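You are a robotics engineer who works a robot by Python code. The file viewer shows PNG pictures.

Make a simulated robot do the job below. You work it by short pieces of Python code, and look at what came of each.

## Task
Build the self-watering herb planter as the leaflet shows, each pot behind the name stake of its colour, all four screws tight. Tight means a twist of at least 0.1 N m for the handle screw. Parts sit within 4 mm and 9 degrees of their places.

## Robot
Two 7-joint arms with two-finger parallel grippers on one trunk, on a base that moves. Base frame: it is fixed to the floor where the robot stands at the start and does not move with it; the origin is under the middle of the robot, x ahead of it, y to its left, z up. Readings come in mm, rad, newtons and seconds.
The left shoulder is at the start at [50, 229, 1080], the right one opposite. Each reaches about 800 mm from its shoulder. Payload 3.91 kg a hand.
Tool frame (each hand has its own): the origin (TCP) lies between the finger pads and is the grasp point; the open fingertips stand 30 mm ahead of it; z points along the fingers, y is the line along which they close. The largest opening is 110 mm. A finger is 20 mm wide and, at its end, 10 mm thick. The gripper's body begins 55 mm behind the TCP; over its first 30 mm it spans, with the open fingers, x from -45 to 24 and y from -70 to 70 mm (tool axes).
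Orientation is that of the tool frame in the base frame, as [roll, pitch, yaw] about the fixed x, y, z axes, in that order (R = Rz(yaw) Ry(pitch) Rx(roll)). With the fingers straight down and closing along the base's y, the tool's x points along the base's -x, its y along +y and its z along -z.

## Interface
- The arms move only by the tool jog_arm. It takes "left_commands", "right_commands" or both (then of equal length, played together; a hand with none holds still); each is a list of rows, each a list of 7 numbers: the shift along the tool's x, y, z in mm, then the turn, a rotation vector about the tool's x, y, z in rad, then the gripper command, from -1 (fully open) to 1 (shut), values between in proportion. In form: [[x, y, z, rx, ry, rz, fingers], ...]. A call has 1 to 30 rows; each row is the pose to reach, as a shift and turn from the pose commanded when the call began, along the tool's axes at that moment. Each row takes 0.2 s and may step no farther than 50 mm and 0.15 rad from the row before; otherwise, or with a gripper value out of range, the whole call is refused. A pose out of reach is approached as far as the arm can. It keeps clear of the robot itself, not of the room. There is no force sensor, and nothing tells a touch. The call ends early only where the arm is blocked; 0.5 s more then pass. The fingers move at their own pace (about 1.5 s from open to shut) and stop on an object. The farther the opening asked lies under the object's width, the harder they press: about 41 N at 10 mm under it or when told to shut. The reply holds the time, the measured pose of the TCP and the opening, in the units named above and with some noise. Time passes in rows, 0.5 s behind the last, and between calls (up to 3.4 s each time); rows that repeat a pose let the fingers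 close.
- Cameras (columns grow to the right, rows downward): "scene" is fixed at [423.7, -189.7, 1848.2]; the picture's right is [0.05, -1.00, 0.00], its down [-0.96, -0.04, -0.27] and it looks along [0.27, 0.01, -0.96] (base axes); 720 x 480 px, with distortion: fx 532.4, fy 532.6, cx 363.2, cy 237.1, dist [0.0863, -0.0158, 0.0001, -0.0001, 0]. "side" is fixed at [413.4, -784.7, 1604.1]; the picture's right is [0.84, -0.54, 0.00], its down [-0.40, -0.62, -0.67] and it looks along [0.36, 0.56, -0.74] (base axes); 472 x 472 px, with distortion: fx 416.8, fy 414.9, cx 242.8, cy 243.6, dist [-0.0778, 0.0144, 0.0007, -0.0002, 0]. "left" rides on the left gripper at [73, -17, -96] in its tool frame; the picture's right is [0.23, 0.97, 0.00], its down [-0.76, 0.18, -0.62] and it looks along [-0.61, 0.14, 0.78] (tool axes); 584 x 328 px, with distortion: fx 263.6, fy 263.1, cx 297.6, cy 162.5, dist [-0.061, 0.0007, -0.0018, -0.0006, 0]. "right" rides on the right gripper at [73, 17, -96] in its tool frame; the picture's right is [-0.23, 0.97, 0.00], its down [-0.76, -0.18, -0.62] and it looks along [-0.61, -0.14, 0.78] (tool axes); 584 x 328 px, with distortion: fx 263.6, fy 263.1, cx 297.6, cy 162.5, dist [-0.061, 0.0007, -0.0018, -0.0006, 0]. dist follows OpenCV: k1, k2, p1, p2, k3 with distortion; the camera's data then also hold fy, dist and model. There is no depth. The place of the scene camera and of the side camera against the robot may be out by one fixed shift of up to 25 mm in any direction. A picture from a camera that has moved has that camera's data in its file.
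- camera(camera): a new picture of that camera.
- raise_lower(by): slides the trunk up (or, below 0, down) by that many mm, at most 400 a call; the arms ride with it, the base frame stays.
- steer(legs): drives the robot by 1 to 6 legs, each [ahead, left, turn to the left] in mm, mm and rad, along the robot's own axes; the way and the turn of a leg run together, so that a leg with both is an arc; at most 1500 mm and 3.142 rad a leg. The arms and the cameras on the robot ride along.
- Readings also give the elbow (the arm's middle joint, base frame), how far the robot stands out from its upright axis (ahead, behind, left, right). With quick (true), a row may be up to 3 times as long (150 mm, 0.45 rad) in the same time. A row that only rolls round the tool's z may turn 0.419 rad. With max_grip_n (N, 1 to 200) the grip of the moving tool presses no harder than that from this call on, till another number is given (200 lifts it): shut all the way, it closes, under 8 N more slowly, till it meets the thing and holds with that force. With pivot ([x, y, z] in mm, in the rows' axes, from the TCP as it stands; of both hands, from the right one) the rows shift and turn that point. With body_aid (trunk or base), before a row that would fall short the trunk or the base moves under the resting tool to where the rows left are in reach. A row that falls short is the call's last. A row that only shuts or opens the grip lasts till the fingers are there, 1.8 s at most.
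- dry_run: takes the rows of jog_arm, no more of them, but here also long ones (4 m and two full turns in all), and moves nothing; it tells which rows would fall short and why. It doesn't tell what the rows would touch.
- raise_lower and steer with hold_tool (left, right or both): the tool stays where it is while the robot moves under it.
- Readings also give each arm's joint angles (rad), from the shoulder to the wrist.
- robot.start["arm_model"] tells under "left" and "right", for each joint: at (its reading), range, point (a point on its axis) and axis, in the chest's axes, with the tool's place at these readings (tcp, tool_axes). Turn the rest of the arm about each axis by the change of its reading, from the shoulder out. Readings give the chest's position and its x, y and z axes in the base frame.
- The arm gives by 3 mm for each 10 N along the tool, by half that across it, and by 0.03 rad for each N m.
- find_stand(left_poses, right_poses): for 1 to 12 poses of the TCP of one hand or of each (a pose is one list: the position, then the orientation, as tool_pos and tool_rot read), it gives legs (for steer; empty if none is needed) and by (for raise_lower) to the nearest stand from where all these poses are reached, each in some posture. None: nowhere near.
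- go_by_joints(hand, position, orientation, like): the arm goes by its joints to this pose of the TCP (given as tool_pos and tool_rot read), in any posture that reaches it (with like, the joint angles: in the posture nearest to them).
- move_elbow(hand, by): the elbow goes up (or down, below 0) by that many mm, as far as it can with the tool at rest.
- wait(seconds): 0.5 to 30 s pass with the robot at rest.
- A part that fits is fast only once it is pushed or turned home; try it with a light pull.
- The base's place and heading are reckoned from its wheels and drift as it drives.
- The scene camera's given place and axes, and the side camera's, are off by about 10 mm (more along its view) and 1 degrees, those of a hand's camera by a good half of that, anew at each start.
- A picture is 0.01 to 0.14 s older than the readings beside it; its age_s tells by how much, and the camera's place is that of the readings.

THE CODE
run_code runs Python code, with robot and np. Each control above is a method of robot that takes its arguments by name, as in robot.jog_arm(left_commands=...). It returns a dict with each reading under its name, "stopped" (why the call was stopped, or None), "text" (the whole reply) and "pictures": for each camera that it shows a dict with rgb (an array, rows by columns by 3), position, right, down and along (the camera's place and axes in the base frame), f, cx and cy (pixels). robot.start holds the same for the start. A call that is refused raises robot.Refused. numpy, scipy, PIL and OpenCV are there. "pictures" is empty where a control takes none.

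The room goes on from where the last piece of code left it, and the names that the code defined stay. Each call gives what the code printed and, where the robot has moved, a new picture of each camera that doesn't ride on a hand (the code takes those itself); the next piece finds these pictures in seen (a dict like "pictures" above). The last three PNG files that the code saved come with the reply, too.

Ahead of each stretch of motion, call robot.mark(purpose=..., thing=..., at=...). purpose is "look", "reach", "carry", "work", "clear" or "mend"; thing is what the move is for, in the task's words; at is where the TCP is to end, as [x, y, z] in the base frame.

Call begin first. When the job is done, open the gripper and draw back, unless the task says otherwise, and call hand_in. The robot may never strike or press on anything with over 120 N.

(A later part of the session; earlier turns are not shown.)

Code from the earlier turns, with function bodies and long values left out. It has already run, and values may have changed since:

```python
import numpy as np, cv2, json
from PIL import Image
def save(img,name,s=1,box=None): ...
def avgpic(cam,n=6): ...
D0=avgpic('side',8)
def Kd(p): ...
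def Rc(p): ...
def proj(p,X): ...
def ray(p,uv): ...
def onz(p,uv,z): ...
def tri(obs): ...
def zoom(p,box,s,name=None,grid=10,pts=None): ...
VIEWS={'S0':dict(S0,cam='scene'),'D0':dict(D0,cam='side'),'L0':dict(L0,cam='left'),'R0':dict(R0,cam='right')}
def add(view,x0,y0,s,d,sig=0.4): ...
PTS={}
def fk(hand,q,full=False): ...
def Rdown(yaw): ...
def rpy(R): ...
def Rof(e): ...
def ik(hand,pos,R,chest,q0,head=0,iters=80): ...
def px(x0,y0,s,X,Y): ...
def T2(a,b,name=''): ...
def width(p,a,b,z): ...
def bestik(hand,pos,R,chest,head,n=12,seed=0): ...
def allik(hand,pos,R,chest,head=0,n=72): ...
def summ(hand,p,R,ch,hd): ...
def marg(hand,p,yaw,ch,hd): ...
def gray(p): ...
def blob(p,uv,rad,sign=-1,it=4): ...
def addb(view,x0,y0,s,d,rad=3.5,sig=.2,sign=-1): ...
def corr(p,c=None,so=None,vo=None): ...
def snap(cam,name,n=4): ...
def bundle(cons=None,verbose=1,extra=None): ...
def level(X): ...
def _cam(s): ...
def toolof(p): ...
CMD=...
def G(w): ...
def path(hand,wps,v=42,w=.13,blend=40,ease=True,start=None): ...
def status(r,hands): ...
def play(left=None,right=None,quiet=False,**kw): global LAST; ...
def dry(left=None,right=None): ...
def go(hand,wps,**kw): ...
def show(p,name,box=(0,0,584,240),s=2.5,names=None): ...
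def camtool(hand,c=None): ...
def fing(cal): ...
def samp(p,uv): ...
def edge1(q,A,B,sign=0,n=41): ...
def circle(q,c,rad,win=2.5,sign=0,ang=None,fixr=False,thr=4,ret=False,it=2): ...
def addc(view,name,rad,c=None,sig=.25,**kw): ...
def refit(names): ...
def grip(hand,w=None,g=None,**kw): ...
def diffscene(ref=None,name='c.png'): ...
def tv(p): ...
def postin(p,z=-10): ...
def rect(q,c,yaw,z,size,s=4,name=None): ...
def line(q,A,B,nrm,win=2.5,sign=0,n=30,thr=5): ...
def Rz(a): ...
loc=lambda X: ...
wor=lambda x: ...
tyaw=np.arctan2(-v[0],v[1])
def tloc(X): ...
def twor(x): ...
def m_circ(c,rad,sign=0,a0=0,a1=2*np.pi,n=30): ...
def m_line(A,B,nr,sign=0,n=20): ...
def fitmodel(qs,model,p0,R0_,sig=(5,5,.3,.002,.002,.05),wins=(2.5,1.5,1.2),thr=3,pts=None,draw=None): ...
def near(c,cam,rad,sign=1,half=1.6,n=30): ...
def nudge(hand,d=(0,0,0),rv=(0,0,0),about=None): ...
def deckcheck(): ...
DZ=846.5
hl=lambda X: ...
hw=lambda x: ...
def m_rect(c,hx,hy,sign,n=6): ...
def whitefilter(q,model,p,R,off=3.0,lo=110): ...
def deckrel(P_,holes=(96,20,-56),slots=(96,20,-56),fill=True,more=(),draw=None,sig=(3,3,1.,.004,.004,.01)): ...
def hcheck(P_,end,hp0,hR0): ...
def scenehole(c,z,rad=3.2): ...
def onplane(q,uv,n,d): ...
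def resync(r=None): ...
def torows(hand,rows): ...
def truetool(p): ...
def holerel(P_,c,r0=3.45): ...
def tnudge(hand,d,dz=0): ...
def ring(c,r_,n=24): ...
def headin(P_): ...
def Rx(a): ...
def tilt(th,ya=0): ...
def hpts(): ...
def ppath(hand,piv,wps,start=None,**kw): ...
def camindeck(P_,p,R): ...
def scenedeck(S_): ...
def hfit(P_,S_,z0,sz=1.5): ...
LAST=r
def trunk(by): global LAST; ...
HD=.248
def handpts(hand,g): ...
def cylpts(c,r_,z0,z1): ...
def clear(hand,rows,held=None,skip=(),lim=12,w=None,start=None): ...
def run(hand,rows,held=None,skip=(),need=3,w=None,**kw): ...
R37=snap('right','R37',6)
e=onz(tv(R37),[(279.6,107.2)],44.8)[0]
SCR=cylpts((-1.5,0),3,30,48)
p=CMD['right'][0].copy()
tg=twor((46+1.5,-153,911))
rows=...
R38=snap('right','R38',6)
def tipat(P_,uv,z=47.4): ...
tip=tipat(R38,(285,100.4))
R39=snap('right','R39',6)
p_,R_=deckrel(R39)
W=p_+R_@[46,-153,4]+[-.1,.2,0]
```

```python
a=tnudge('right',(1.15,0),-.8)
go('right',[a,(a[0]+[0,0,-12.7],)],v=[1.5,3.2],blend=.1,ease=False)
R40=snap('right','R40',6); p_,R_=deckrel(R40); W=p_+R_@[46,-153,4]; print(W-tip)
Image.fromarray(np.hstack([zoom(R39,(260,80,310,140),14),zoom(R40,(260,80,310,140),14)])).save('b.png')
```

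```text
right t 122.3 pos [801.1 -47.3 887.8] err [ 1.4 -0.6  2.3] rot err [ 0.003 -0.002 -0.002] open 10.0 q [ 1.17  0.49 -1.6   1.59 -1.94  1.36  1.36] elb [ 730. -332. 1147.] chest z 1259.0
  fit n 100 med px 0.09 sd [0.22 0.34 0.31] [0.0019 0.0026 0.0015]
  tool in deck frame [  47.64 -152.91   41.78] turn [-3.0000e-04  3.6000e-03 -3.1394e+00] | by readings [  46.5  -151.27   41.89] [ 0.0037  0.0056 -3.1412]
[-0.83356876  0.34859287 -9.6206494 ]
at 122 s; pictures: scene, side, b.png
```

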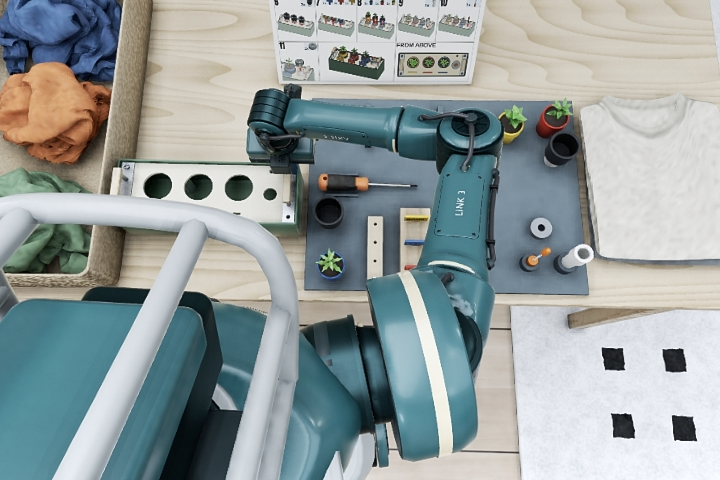

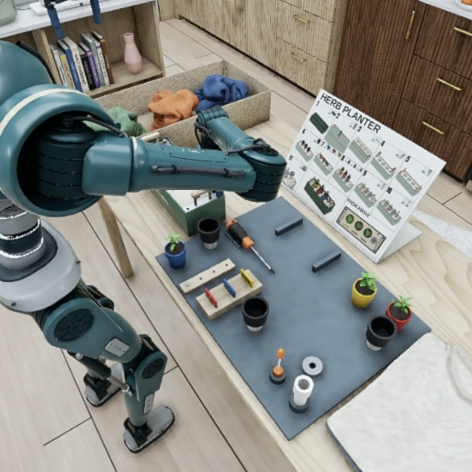

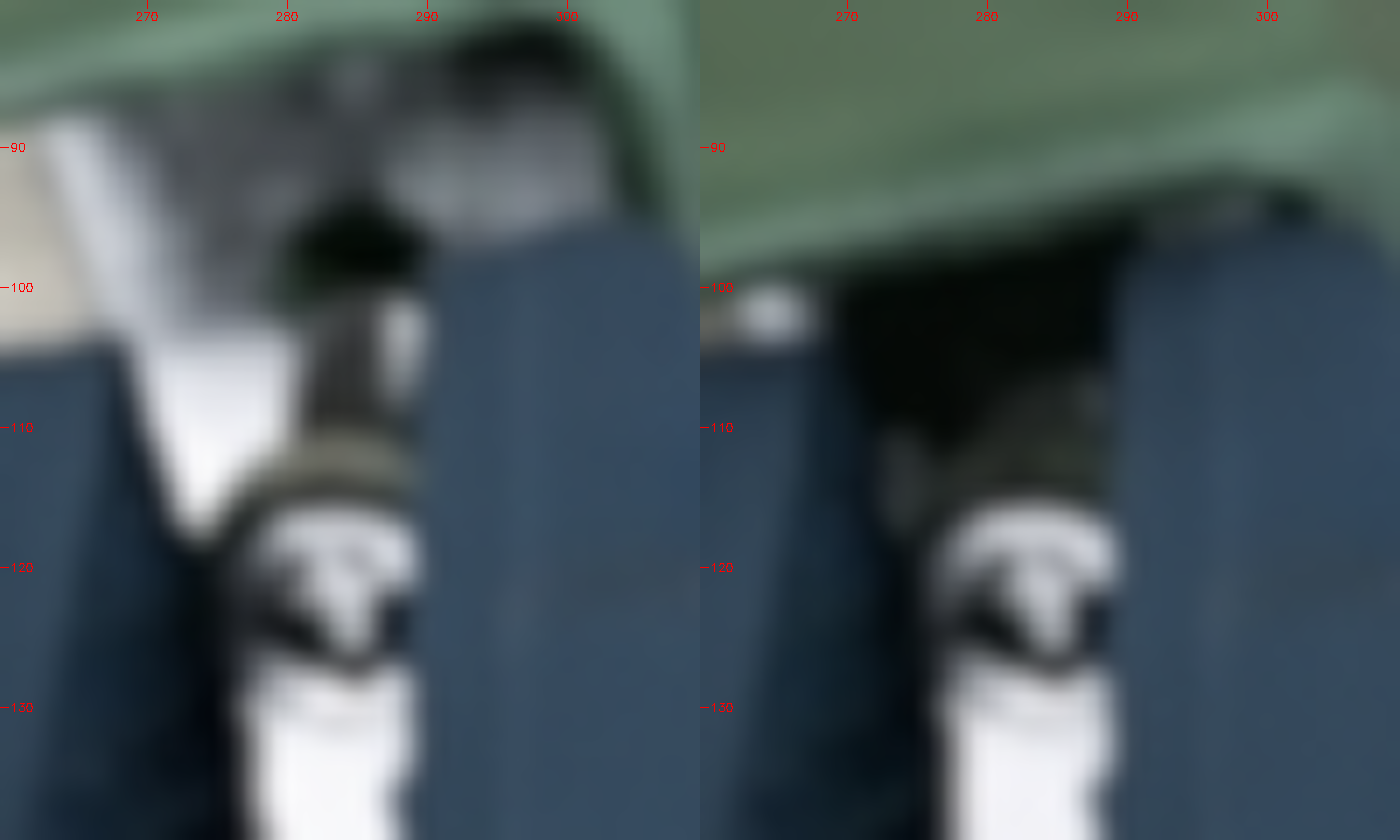

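```python
p=CMD['right'][0].copy(); s=PTS['s1']
robot.mark(purpose='clear',thing='screw',at=[p[0],p[1],945])
grip('right',19,quiet=True)
rows=path('right',[([p[0]+2,p[1],942],),([745,-170,938],Rdown(-2.2),G(24)),([s[0]+25,s[1]+2,870],Rdown(-np.pi/2)),([s[0]-1.5,s[1]+1.5,832],)],v=[20,40,40,25],blend=14)
robot.mark(purpose='reach',thing='screw',at=[s[0],s[1],813])
run('right',rows,skip=('tank',))
R41=snap('right','R41',6); Tp,TR=toolof(R41); e=TR.T@(s-Tp); print(e)
zoom(R41,(230,60,330,140),10,'b.png',pts=proj(tv(R41),ring(e,5)))
print(scenehole((-46,-153),DZ+4))
S5=snap('scene','S5',4); zoom(S5,(250,145,310,240),10,'c.png')
```

```text
clearance right {'barR': (3.7, 0)} rows 18
right t 127.0 pos [ 609.4 -221.   831.8] err [ 1.4 -0.8 -0.2] rot err [ 0.    -0.003  0.001] open 23.9 q [ 0.98  1.04 -1.97  2.28 -2.47  1.16  0.18] elb [ 645. -490. 1157.] chest z 1258.8
[ 1.52027424 -1.41302824 44.59650201]
[ -46.  -153.5  850.5]
at 127 s; pictures: scene, side, b.png, c.png
```

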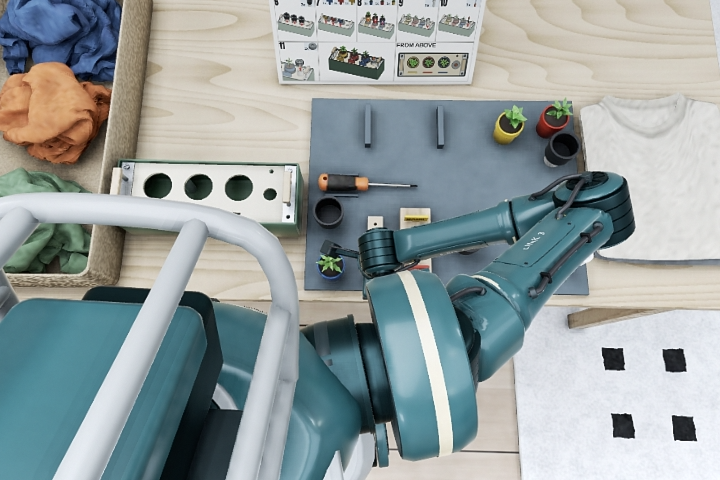

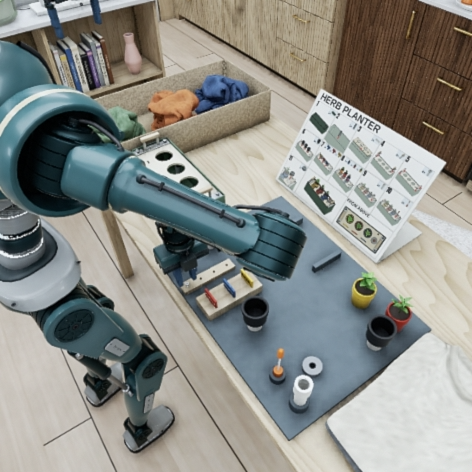

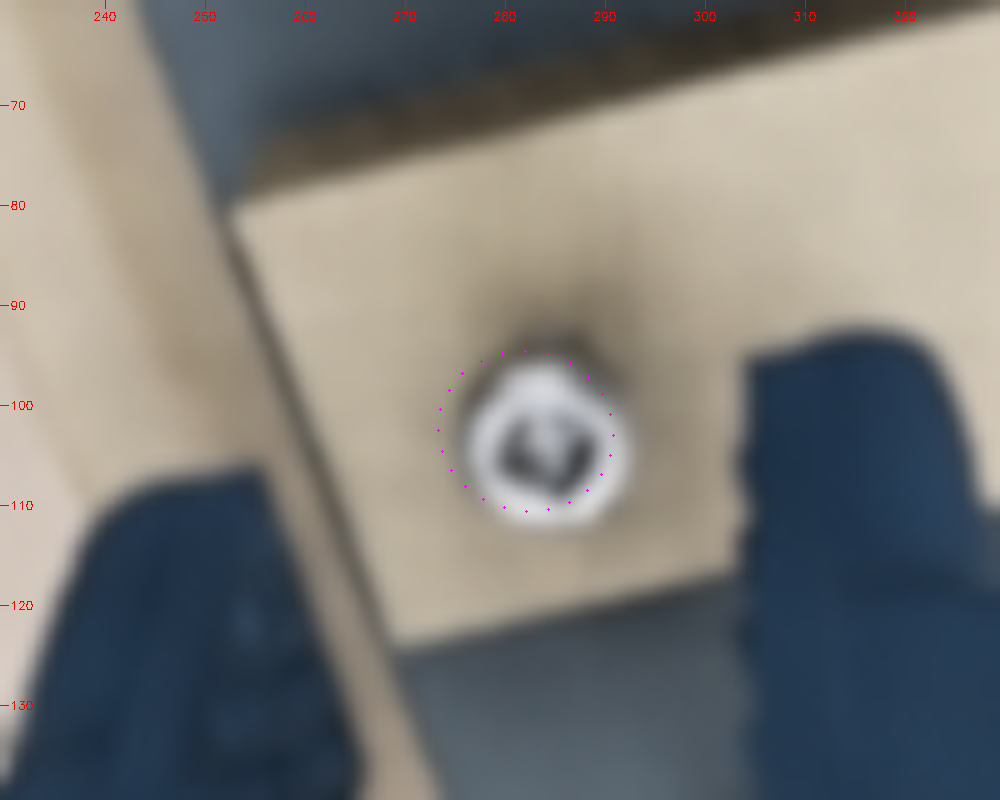

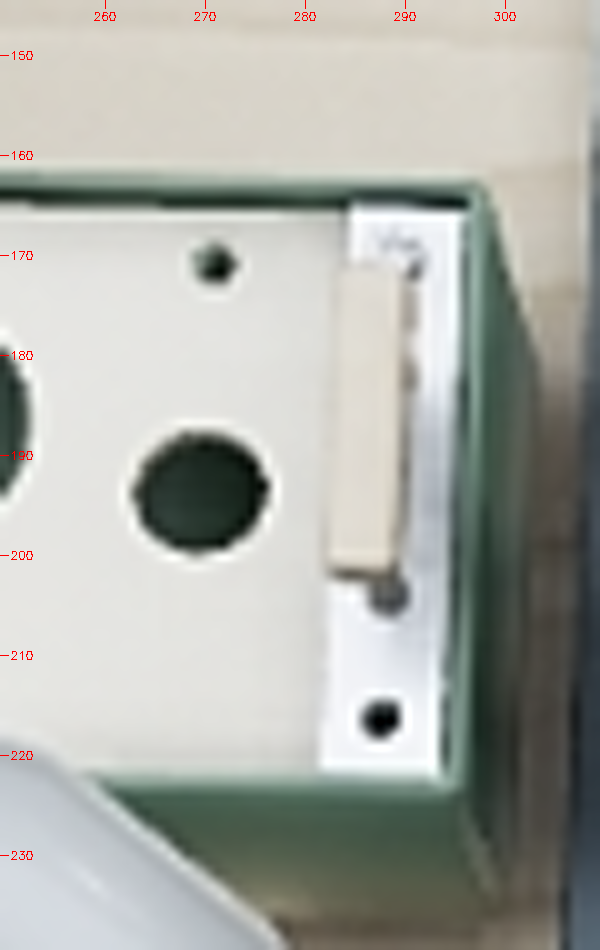

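```python
e=onz(tv(R41),[(284.3,104.5)],44.2)[0]; print(e)
go('right',[tnudge('right',(e[0]+1.8,e[1]+.5),-18.7)+(G(20),)],v=10)
grip('right',0,max_grip_n=20)
assert 8<LAST['right_opening']<11
p=CMD['right'][0].copy(); tg=twor((-46-1.5,-153,911))
robot.mark(purpose='carry',thing='screw',at=[tg[0],tg[1],888])
rows=path('right',[([p[0],p[1],850],),([665,-205,925],Rdown(-1.0)),(twor((-52,-175,945)),Rdown(tyaw)),(twor((-48.5,-153,935)),),(tg,)],v=[16,35,35,20,15],blend=14)
run('right',rows,held=SCR,skip=('sblock','table'))
R42=snap('right','R42',6); H_,p_,R_=holerel(R42,(-46,-153))
zoom(R42,(255,75,315,145),12,'b.png')
```

```text
[ 0.37819382 -0.39750776 44.2       ]
right t 127.8 pos [ 609.3 -218.5  814.7] err [ 1.2 -0.5  1.4] rot err [ 0.    -0.003  0.001] open 19.6 q [ 0.97  1.   -2.    2.22 -2.49  1.13  0.2 ] elb [ 649. -479. 1149.] chest z 1258.9
right t 128.5 pos [ 609.3 -218.5  814.5] err [ 1.2 -0.5  1.2] rot err [ 0.    -0.003  0.001] open 9.7 q [ 0.96  1.   -2.    2.22 -2.49  1.13  0.2 ] elb [ 649. -479. 1149.] chest z 1258.9
  clearance right {'tank': (9.0, 18), 'barR': (7.0, 18)} rows 19
right t 132.8 pos [710.1 -51.5 911.3] err [ 2.  -0.   0.3] rot err [-0.002  0.002 -0.   ] open 9.6 q [ 1.38  0.5  -1.9   1.94 -1.89  1.25 -1.4 ] elb [ 748. -332. 1199.] chest z 1260.5
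  fit n 108 med px 0.09 sd [0.13 0.13 0.21] [0.0026 0.0031 0.0016]
  tool in deck frame [ -46.18 -154.22   64.59] turn [-0.0003 -0.0014  0.0001] | by readings [ -46.03 -154.3    65.16] [-0.0003  0.002  -0.0015]
  hole in tool: by deck [-0.1   1.24 60.59] seen [-0.13  0.99 60.59] r 3.5 res 0.05
at 133 s; pictures: scene, side, b.png
```

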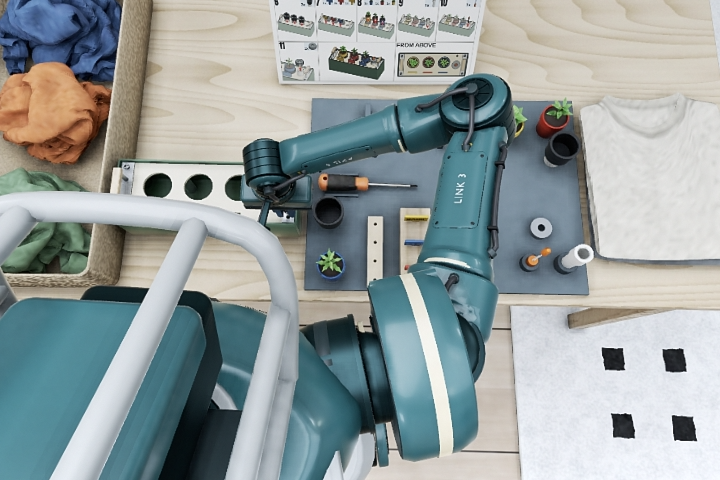

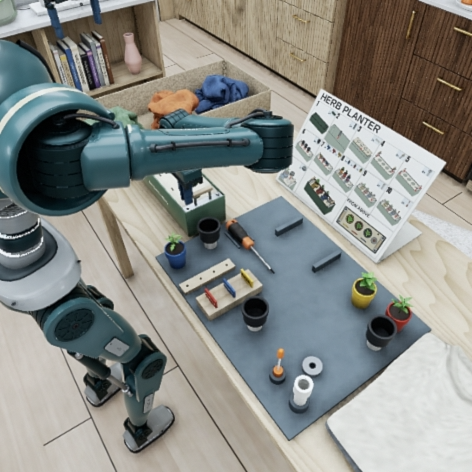

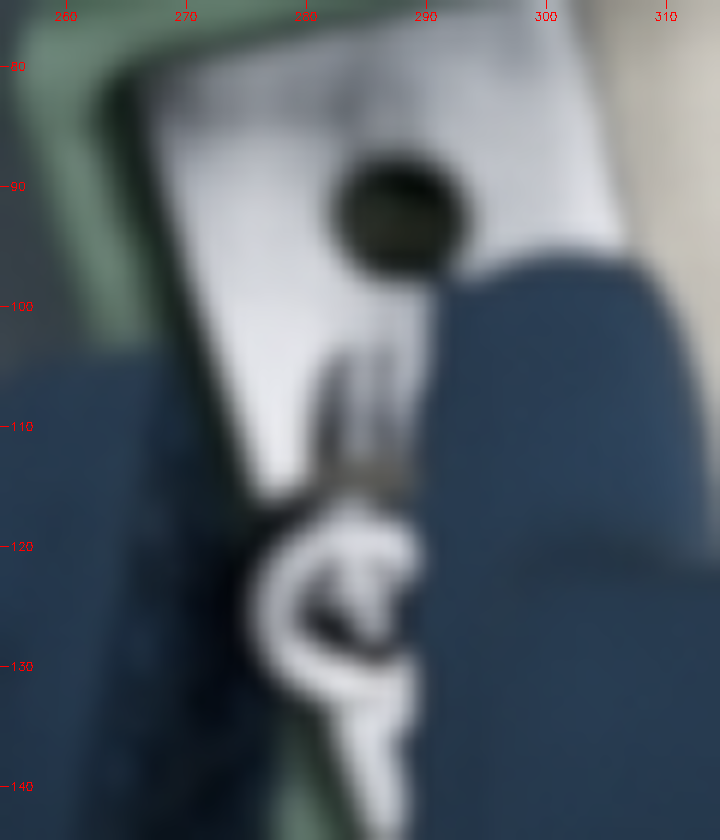

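```python
tip=tipat(R42,(284.8,102.8),47.8); print(tip)
go('right',[tnudge('right',(np.array([-.1,1.1])-tip[:2]),-10.8)],v=6)
R43=snap('right','R43',6); p_,R_=deckrel(R43); W=p_+R_@[-46,-153,4]+[0,-.1,0]; print(W-tip)
Image.fromarray(np.hstack([zoom(R43,(260,80,310,140),14),zoom(R43,(260,80,310,140),14,pts=proj(tv(R43),ring(tip,2.2)+ring(W,3.45)))])).save('b.png')
```

```text
[-2.43260891 -0.74496789 47.8       ]
right t 133.6 pos [707.6 -49.3 900.5] err [1.8 0.4 0.3] rot err [-0.002  0.002 -0.   ] open 9.6 q [ 1.36  0.48 -1.91  1.92 -1.91  1.24 -1.4 ] elb [ 748. -328. 1198.] chest z 1260.5
  fit n 100 med px 0.1 sd [0.15 0.13 0.19] [0.0025 0.003  0.0018]
  tool in deck frame [ -48.12 -151.72   54.29] turn [-0.002  -0.001  -0.0003] | by readings [ -47.95 -151.92   53.9 ] [-0.0027  0.0021 -0.0009]
[ 0.35649101 -0.53593903  2.49173195]
at 134 s; pictures: scene, side, b.png
```

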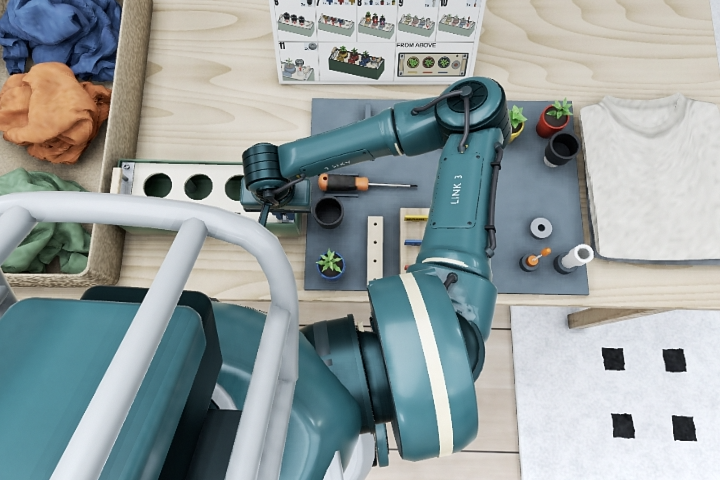

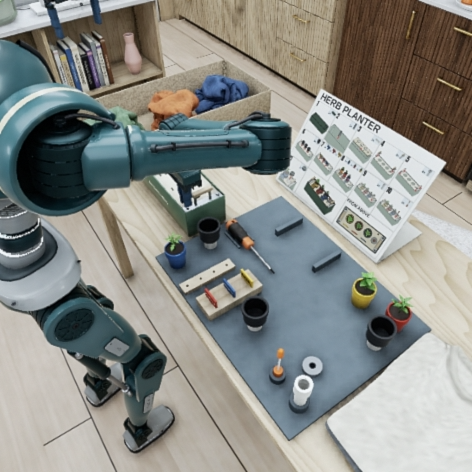

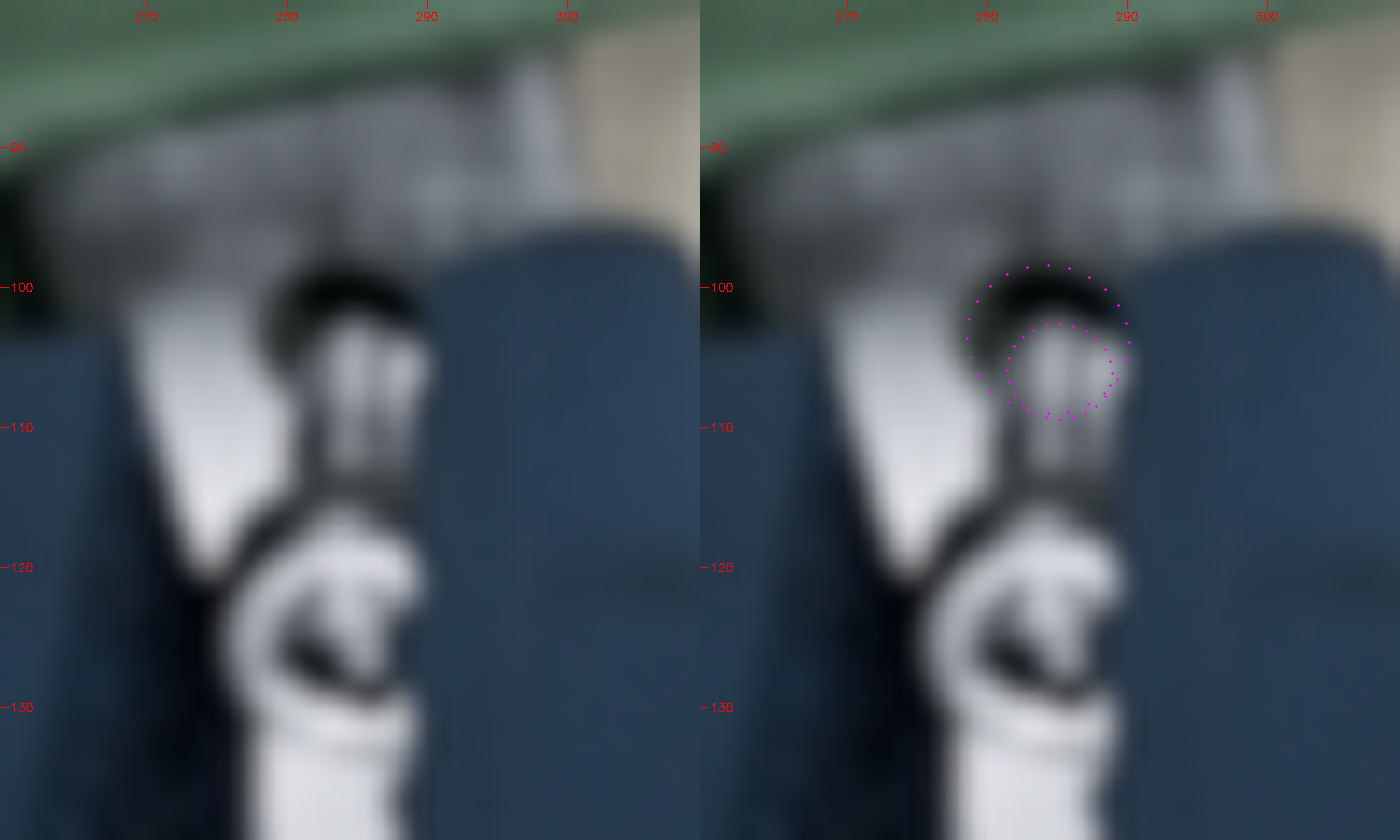

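```python
a=tnudge('right',(.3,-.5),-1)
go('right',[a,(a[0]+[0,0,-12.9],)],v=[1.5,3.3],blend=.1,ease=False)
R44=snap('right','R44',6); p_,R_=deckrel(R44); W=p_+R_@[-46,-153,4]; print(W-tip)
Image.fromarray(np.hstack([zoom(R43,(260,80,310,140),12),zoom(R44,(260,80,310,140),12)])).save('b.png')
S6=snap('scene','S6',6)
Image.fromarray(np.vstack([rect(corr(v_),[811,-200],0,781,(30,115),6) for v_ in(S6,VIEWS['R1'],VIEWS['R19'],D0 if 0 else VIEWS['D0'])])).save('a.png')
print(tri([(corr(VIEWS['S0']),px(300,90,9,615,846)),(corr(VIEWS['R19']),px(0,0,2.5,376,368)),(corr(VIEWS['R1']),px(0,0,2.5,786,77)),(corr(VIEWS['R20']),px(0,0,2.5,1052,84)),(corr(VIEWS['D0']),px(120,120,6,785,760))]))
print(tri([(corr(VIEWS['S0']),px(300,90,9,992,862)),(corr(VIEWS['R19']),px(0,0,2.5,224,392)),(corr(VIEWS['R14']),px(220,0,7,203,745)),(corr(VIEWS['R20']),px(0,0,2.5,1043,362)),(corr(VIEWS['D0']),px(120,120,6,905,895))]))
print(tri([(corr(VIEWS['S0']),px(300,90,9,225,795)),(corr(VIEWS['R1']),px(0,0,2.5,954,101)),(corr(VIEWS['D0']),px(120,120,6,679,609))]))
```

```text
right t 135.0 pos [707.5 -50.2 887. ] err [2.  0.  0.7] rot err [-0.002  0.002 -0.   ] open 9.7 q [ 1.36  0.48 -1.94  1.9  -1.92  1.21 -1.39] elb [ 746. -326. 1192.] chest z 1259.8
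  fit n 86 med px 0.12 sd [0.2  0.13 0.2 ] [0.0024 0.0034 0.002 ]
  tool in deck frame [ -48.   -152.97   41.36] turn [-0.0011 -0.0003  0.0005] | by readings [ -48.24 -153.48   41.55] [-0.0016  0.0024 -0.0017]
[  0.4465947    0.75351223 -10.43604508]
(array([ 806.53694976, -201.75473895,  784.23970017]), [array([0.7, 0.2]), array([ 2.4, -0.4]), array([-1. , -0.8]), array([0.8, 1. ]), array([-0.3, -0.7])])
(array([ 810.24414995, -288.065462  ,  774.93586798]), [array([0.5, 0.1]), array([1.2, 0.6]), array([-1.3,  0.2]), array([ 0.1, -0.2]), array([0., 0.])])
(array([ 809.74647433, -112.17035597,  797.99156503]), [array([0.1, 0.1]), array([0.2, 0.1]), array([ 0.1, -0. ])])
at 135 s; pictures: scene, side, b.png, a.png
```

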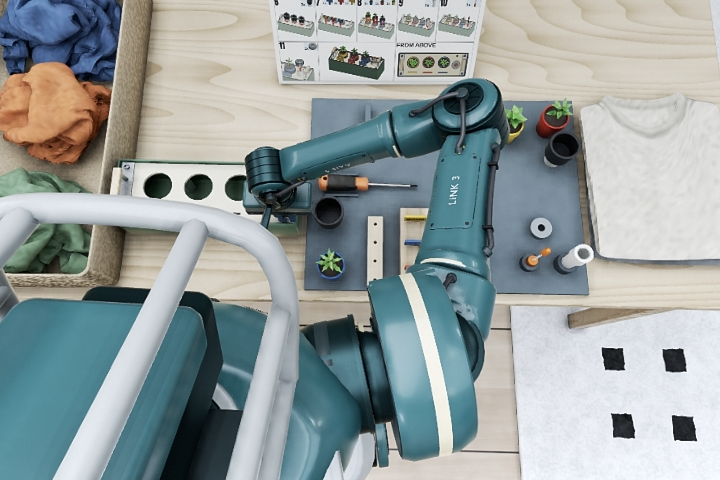

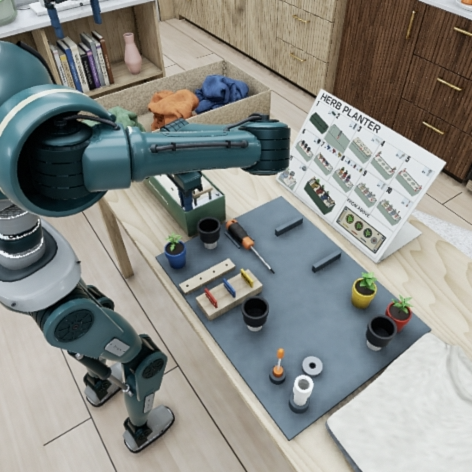

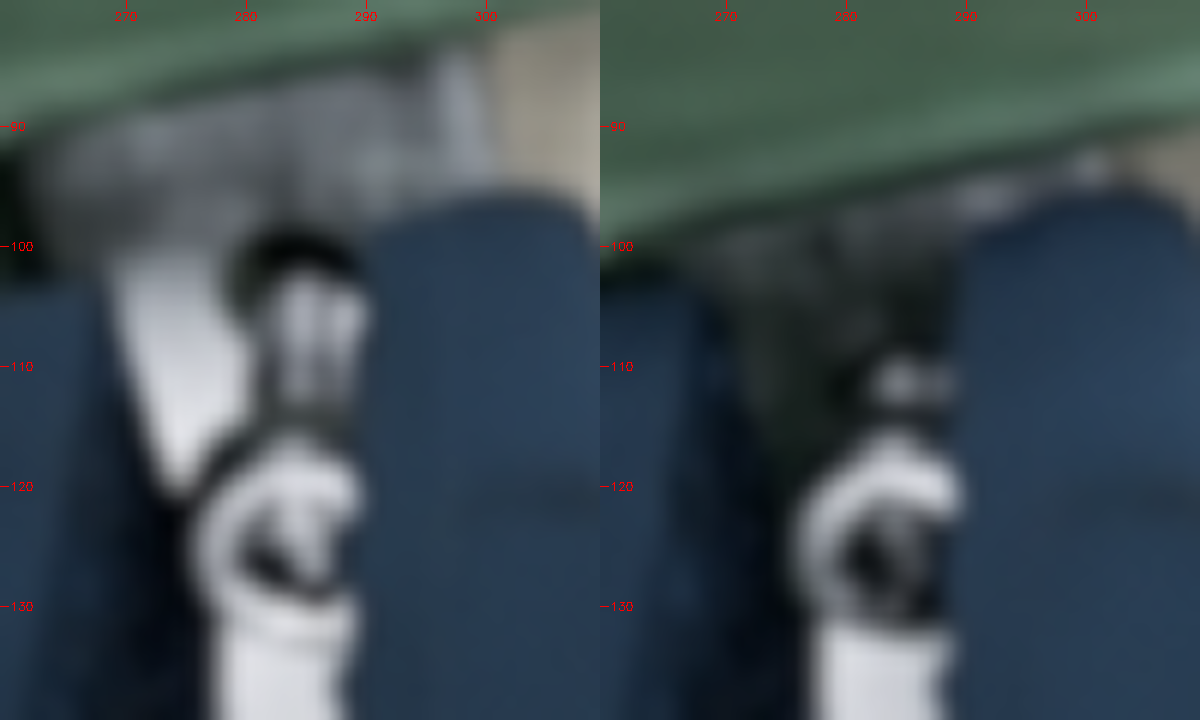

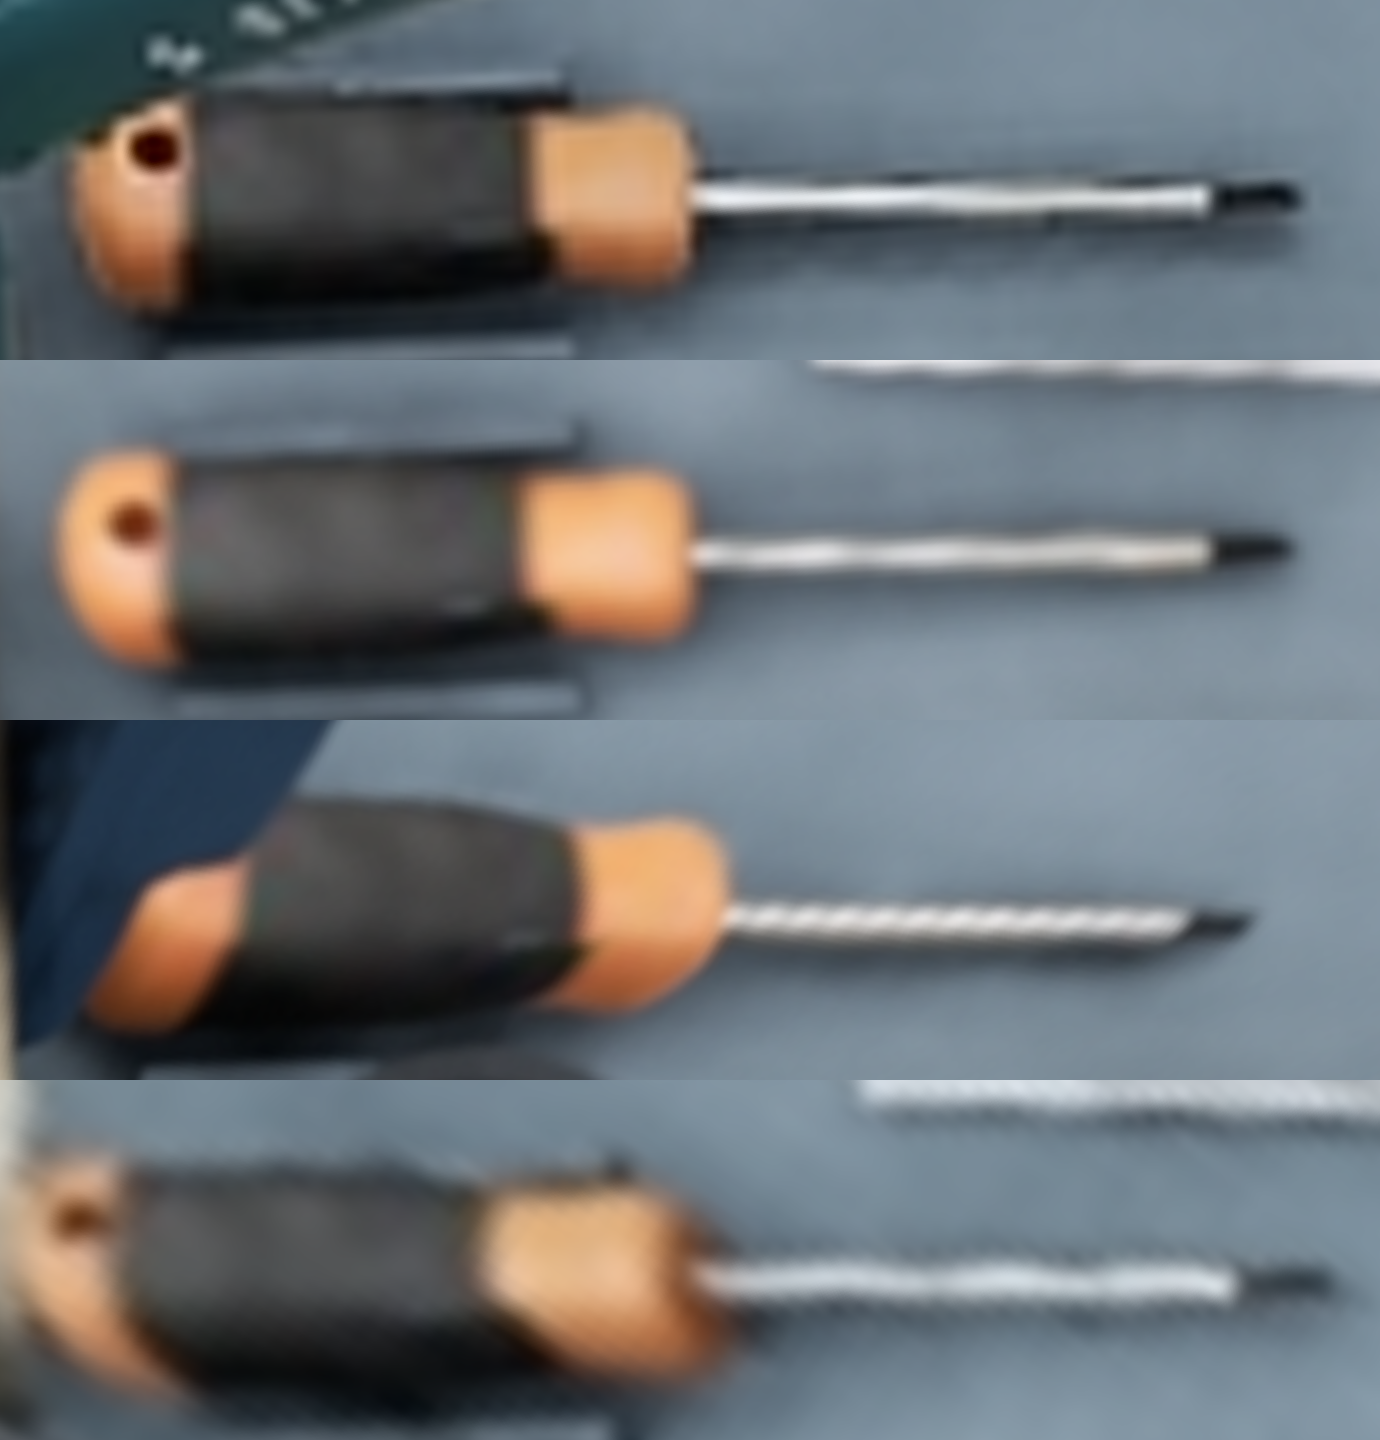

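```python
p=CMD['right'][0].copy()
robot.mark(purpose='clear',thing='screw',at=[p[0],p[1],945])
grip('right',19,quiet=True)
rows=path('right',[([p[0]-2,p[1],945],),([770,-150,940],Rdown(-1.0),G(48)),([809,-187,890],Rdown(-np.pi/2)),([809,-187,850],)],v=[20,40,35,25],blend=14)
robot.mark(purpose='reach',thing='screwdriver',at=[810,-187,801])
run('right',rows,skip=('tank',))
R45=snap('right','R45',6); show(R45,'a.png')
S7=snap('scene','S7',4); zoom(S7,(100,145,310,240),7,'c.png')
```

```text
clearance right {'barR': (9.7, 0)} rows 18
right t 139.7 pos [ 810.8 -187.7  850. ] err [ 1.8 -0.7  0. ] rot err [0.001 0.003 0.   ] open 47.8 q [ 1.22  0.83 -1.82  1.7  -1.9   1.11 -0.35] elb [ 704. -432. 1178.] chest z 1260.0
at 140 s; pictures: scene, side, a.png, c.png
```

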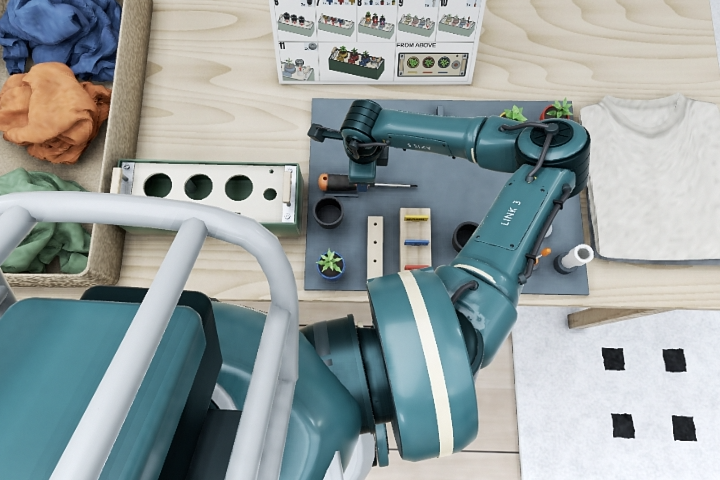

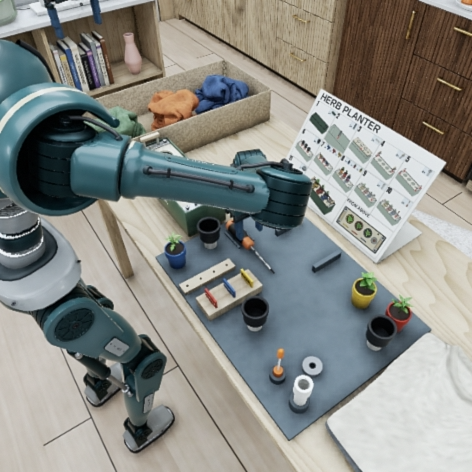

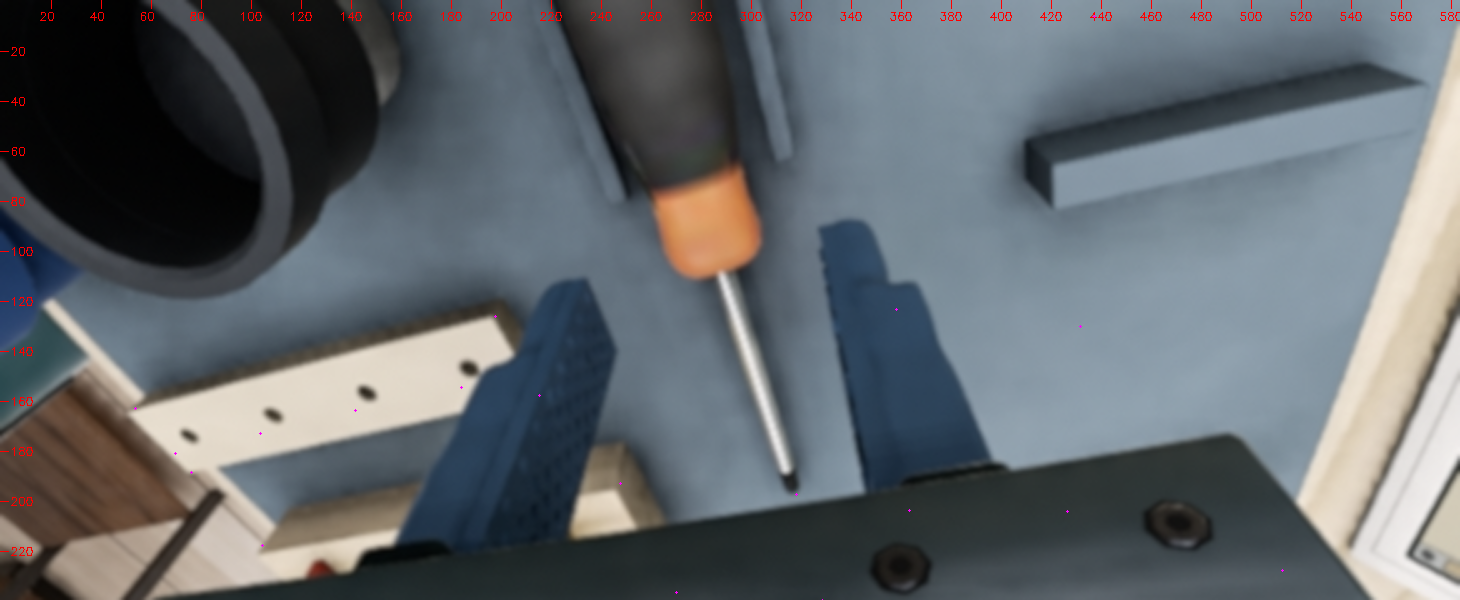

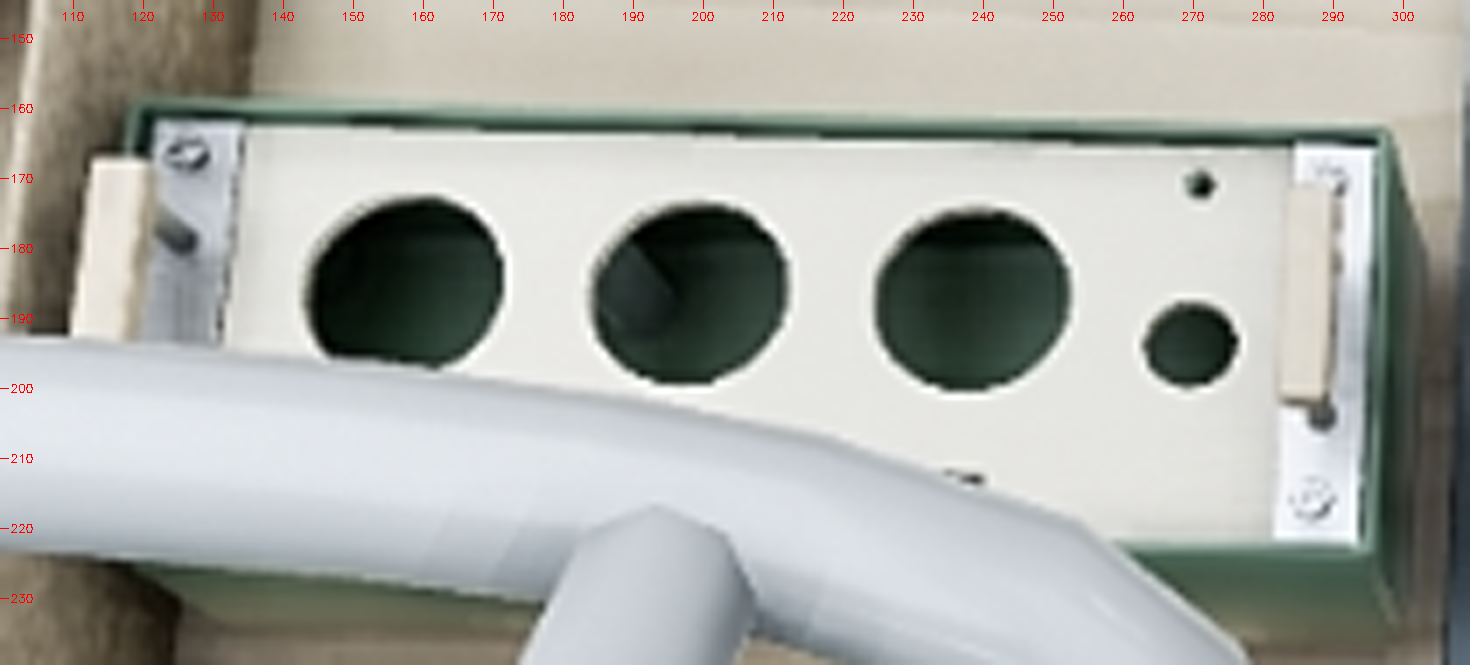

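```python
q=corr(R45); S=corr(VIEWS['S0'])
print('rail front',tri([(q,px(0,0,2.5,618,200)),(S,px(300,90,9,523,947)),(corr(VIEWS['R1']),px(0,0,2.5,828,32)),(corr(VIEWS['D0']),px(120,120,6,722,760))]))
print('rail back',tri([(q,px(0,0,2.5,785,160)),(S,px(300,90,9,528,757)),(corr(VIEWS['R1']),px(0,0,2.5,818,121))]))
za=lambda y:773.5+(y+302)*.042
for y in(-160,-170,-178,-184,-190,-196,-215,-250,-280):
    o=[]
    for sg in(-1,1):
        r0=15 if y>-200 else 3
        u,g=edge1(q,np.array([809.5+sg*(r0-4 if y>-200 else 0.5),y,za(y)]),np.array([809.5+sg*(r0+4),y,za(y)])); o.append(None if u is None else round(onz(q,[u],za(y))[0][0],1))
    print(y,o)
print('tip',onz(q,[px(0,0,2.5,793,493)],773.5),'tool',toolof(R45)[0],CMD['right'][0])
```

```text
rail front (array([ 786.08772622, -180.28583478,  773.64622961]), [array([1.7, 0.3]), array([ 0. , -0.3]), array([-0.4,  0.1]), array([-0.8,  0. ])])
rail back (array([ 830.86440492, -179.29611568,  775.49277487]), [array([0.7, 0.4]), array([-0. ,  0.1]), array([ 0.2, -0.1])])
-160 [np.float64(791.0), np.float64(827.6)]
-170 [np.float64(793.2), np.float64(827.9)]
-178 [np.float64(795.7), np.float64(828.1)]
-184 [np.float64(794.6), np.float64(822.3)]
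-190 [np.float64(794.3), np.float64(821.0)]
-196 [np.float64(794.0), np.float64(821.0)]
-215 [np.float64(806.0), np.float64(810.9)]
-250 [np.float64(806.7), np.float64(811.3)]
-280 [np.float64(807.7), np.float64(811.3)]
tip [[ 809.71581087 -300.91277855  773.5       ]] tool [ 810.81285272 -188.34880743  850.17047534] [ 809. -187.  850.]
at 140 s; pictures: none, as the robot has not moved
```

```python
p=CMD['right'][0]
go('right',[(p+[-3,-4.2,-22],Rdown(-np.pi/2+.016)),(p+[-3,-4.2,-49.5],)],v=[20,16],blend=8)
grip('right',0,max_grip_n=200)
R46=snap('right','R46',6); zoom(R46,(150,0,420,240),4,'a.png',grid=20)
SDP=[np.array(CMD['right'][0]),CMD['right'][1].copy()]
def Rtl(th,ya=0): return Rz(ya)@Rx(np.radians(th))@Rdown(-np.pi/2)
ch=np.array(LAST['chest position'])
for c,th in(((760,-70,1020),45),((760,-70,1020),40),((740,-60,1040),45)):
    RR=Rtl(th); RL=Rtl(th-90+2.4); ax=RL[:,2]; pr=np.array(c,float); butt=pr+RR@[0,0,22]-ax*96; pl=butt+ax*32
    summ('right',pr,RR,ch,HD); summ('left',np.round(pl),RL,ch,HD); summ('left',np.round(pl-ax*90),RL,ch,HD)
```

```text
right t 140.9 pos [ 807.9 -190.5  801.3] err [1.9 0.7 0.8] rot err [ 0.002  0.003 -0.003] open 47.8 q [ 1.16  0.78 -1.88  1.59 -1.92  1.   -0.38] elb [ 702. -418. 1162.] chest z 1258.1
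right t 141.6 pos [ 808.  -190.5  801.2] err [2.  0.7 0.7] rot err [ 0.002  0.001 -0.003] open 26.7 q [ 1.16  0.78 -1.88  1.59 -1.92  1.   -0.38] elb [ 702. -418. 1162.] chest z 1258.1
[ 760.  -70. 1020.] d=336 | +1 n=28 mg=0.40 q=[1.7, 1.0, -2.1, 2.1, -1.4, 0.4, -0.5] ez=1270 | -1 n=27 mg=0.40 q=[1.7, 1.0, -2.1, 2.1, 1.8, -0.4, 2.7] ez=1270
[ 760.  -11. 1052.] d=433 | +1 n=29 mg=0.82 q=[1.2, 0.4, -1.3, 1.7, -1.5, 1.1, 2.4] ez=1152 | -1 n=25 mg=0.82 q=[1.2, 0.4, -1.3, 1.7, 1.7, -1.1, -0.7] ez=1152
[ 760.   50. 1118.] d=424 | +1 n=25 mg=0.78 q=[1.3, 0.6, -1.3, 1.7, -1.2, 1.2, 2.4] ez=1201 | -1 n=22 mg=0.78 q=[1.3, 0.6, -1.3, 1.7, 1.9, -1.2, -0.8] ez=1201
[ 760.  -70. 1020.] d=335 | +1 n=28 mg=0.40 q=[1.7, 1.0, -2.1, 2.1, -1.5, 0.5, -0.3] ez=1273 | -1 n=28 mg=0.40 q=[1.7, 1.0, -2.1, 2.1, 1.7, -0.5, 2.8] ez=1273
[ 760.   -9. 1046.] d=435 | +1 n=30 mg=0.82 q=[1.1, 0.4, -1.2, 1.7, -1.4, 1.1, 2.4] ez=1128 | -1 n=27 mg=0.82 q=[1.1, 0.4, -1.2, 1.7, 1.7, -1.1, -0.8] ez=1128
[ 760.   58. 1107.] d=426 | +1 n=26 mg=0.78 q=[1.2, 0.6, -1.2, 1.7, -1.2, 1.2, 2.3] ez=1174 | -1 n=22 mg=0.78 q=[1.2, 0.6, -1.2, 1.7, 1.9, -1.2, -0.8] ez=1174
[ 740.  -60. 1040.] d=313 | +1 n=29 mg=0.32 q=[1.9, 1.0, -2.2, 2.2, -1.5, 0.4, -0.3] ez=1299 | -1 n=29 mg=0.32 q=[1.9, 1.0, -2.2, 2.2, 1.7, -0.4, 2.9] ez=1299
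[ 7.400e+02 -1.000e+00  1.072e+03] d=410 | +1 n=28 mg=0.71 q=[1.1, 0.4, -1.1, 1.8, -1.5, 1.3, 2.5] ez=1127 | -1 n=25 mg=0.71 q=[1.1, 0.4, -1.1, 1.8, 1.6, -1.3, -0.6] ez=1127
[ 740.   60. 1138.] d=405 | +1 n=25 mg=0.69 q=[1.3, 0.6, -1.2, 1.8, -1.3, 1.3, 2.4] ez=1194 | -1 n=21 mg=0.69 q=[1.3, 0.6, -1.2, 1.8, 1.9, -1.3, -0.7] ez=1194
at 142 s; pictures: scene, side, a.png
```

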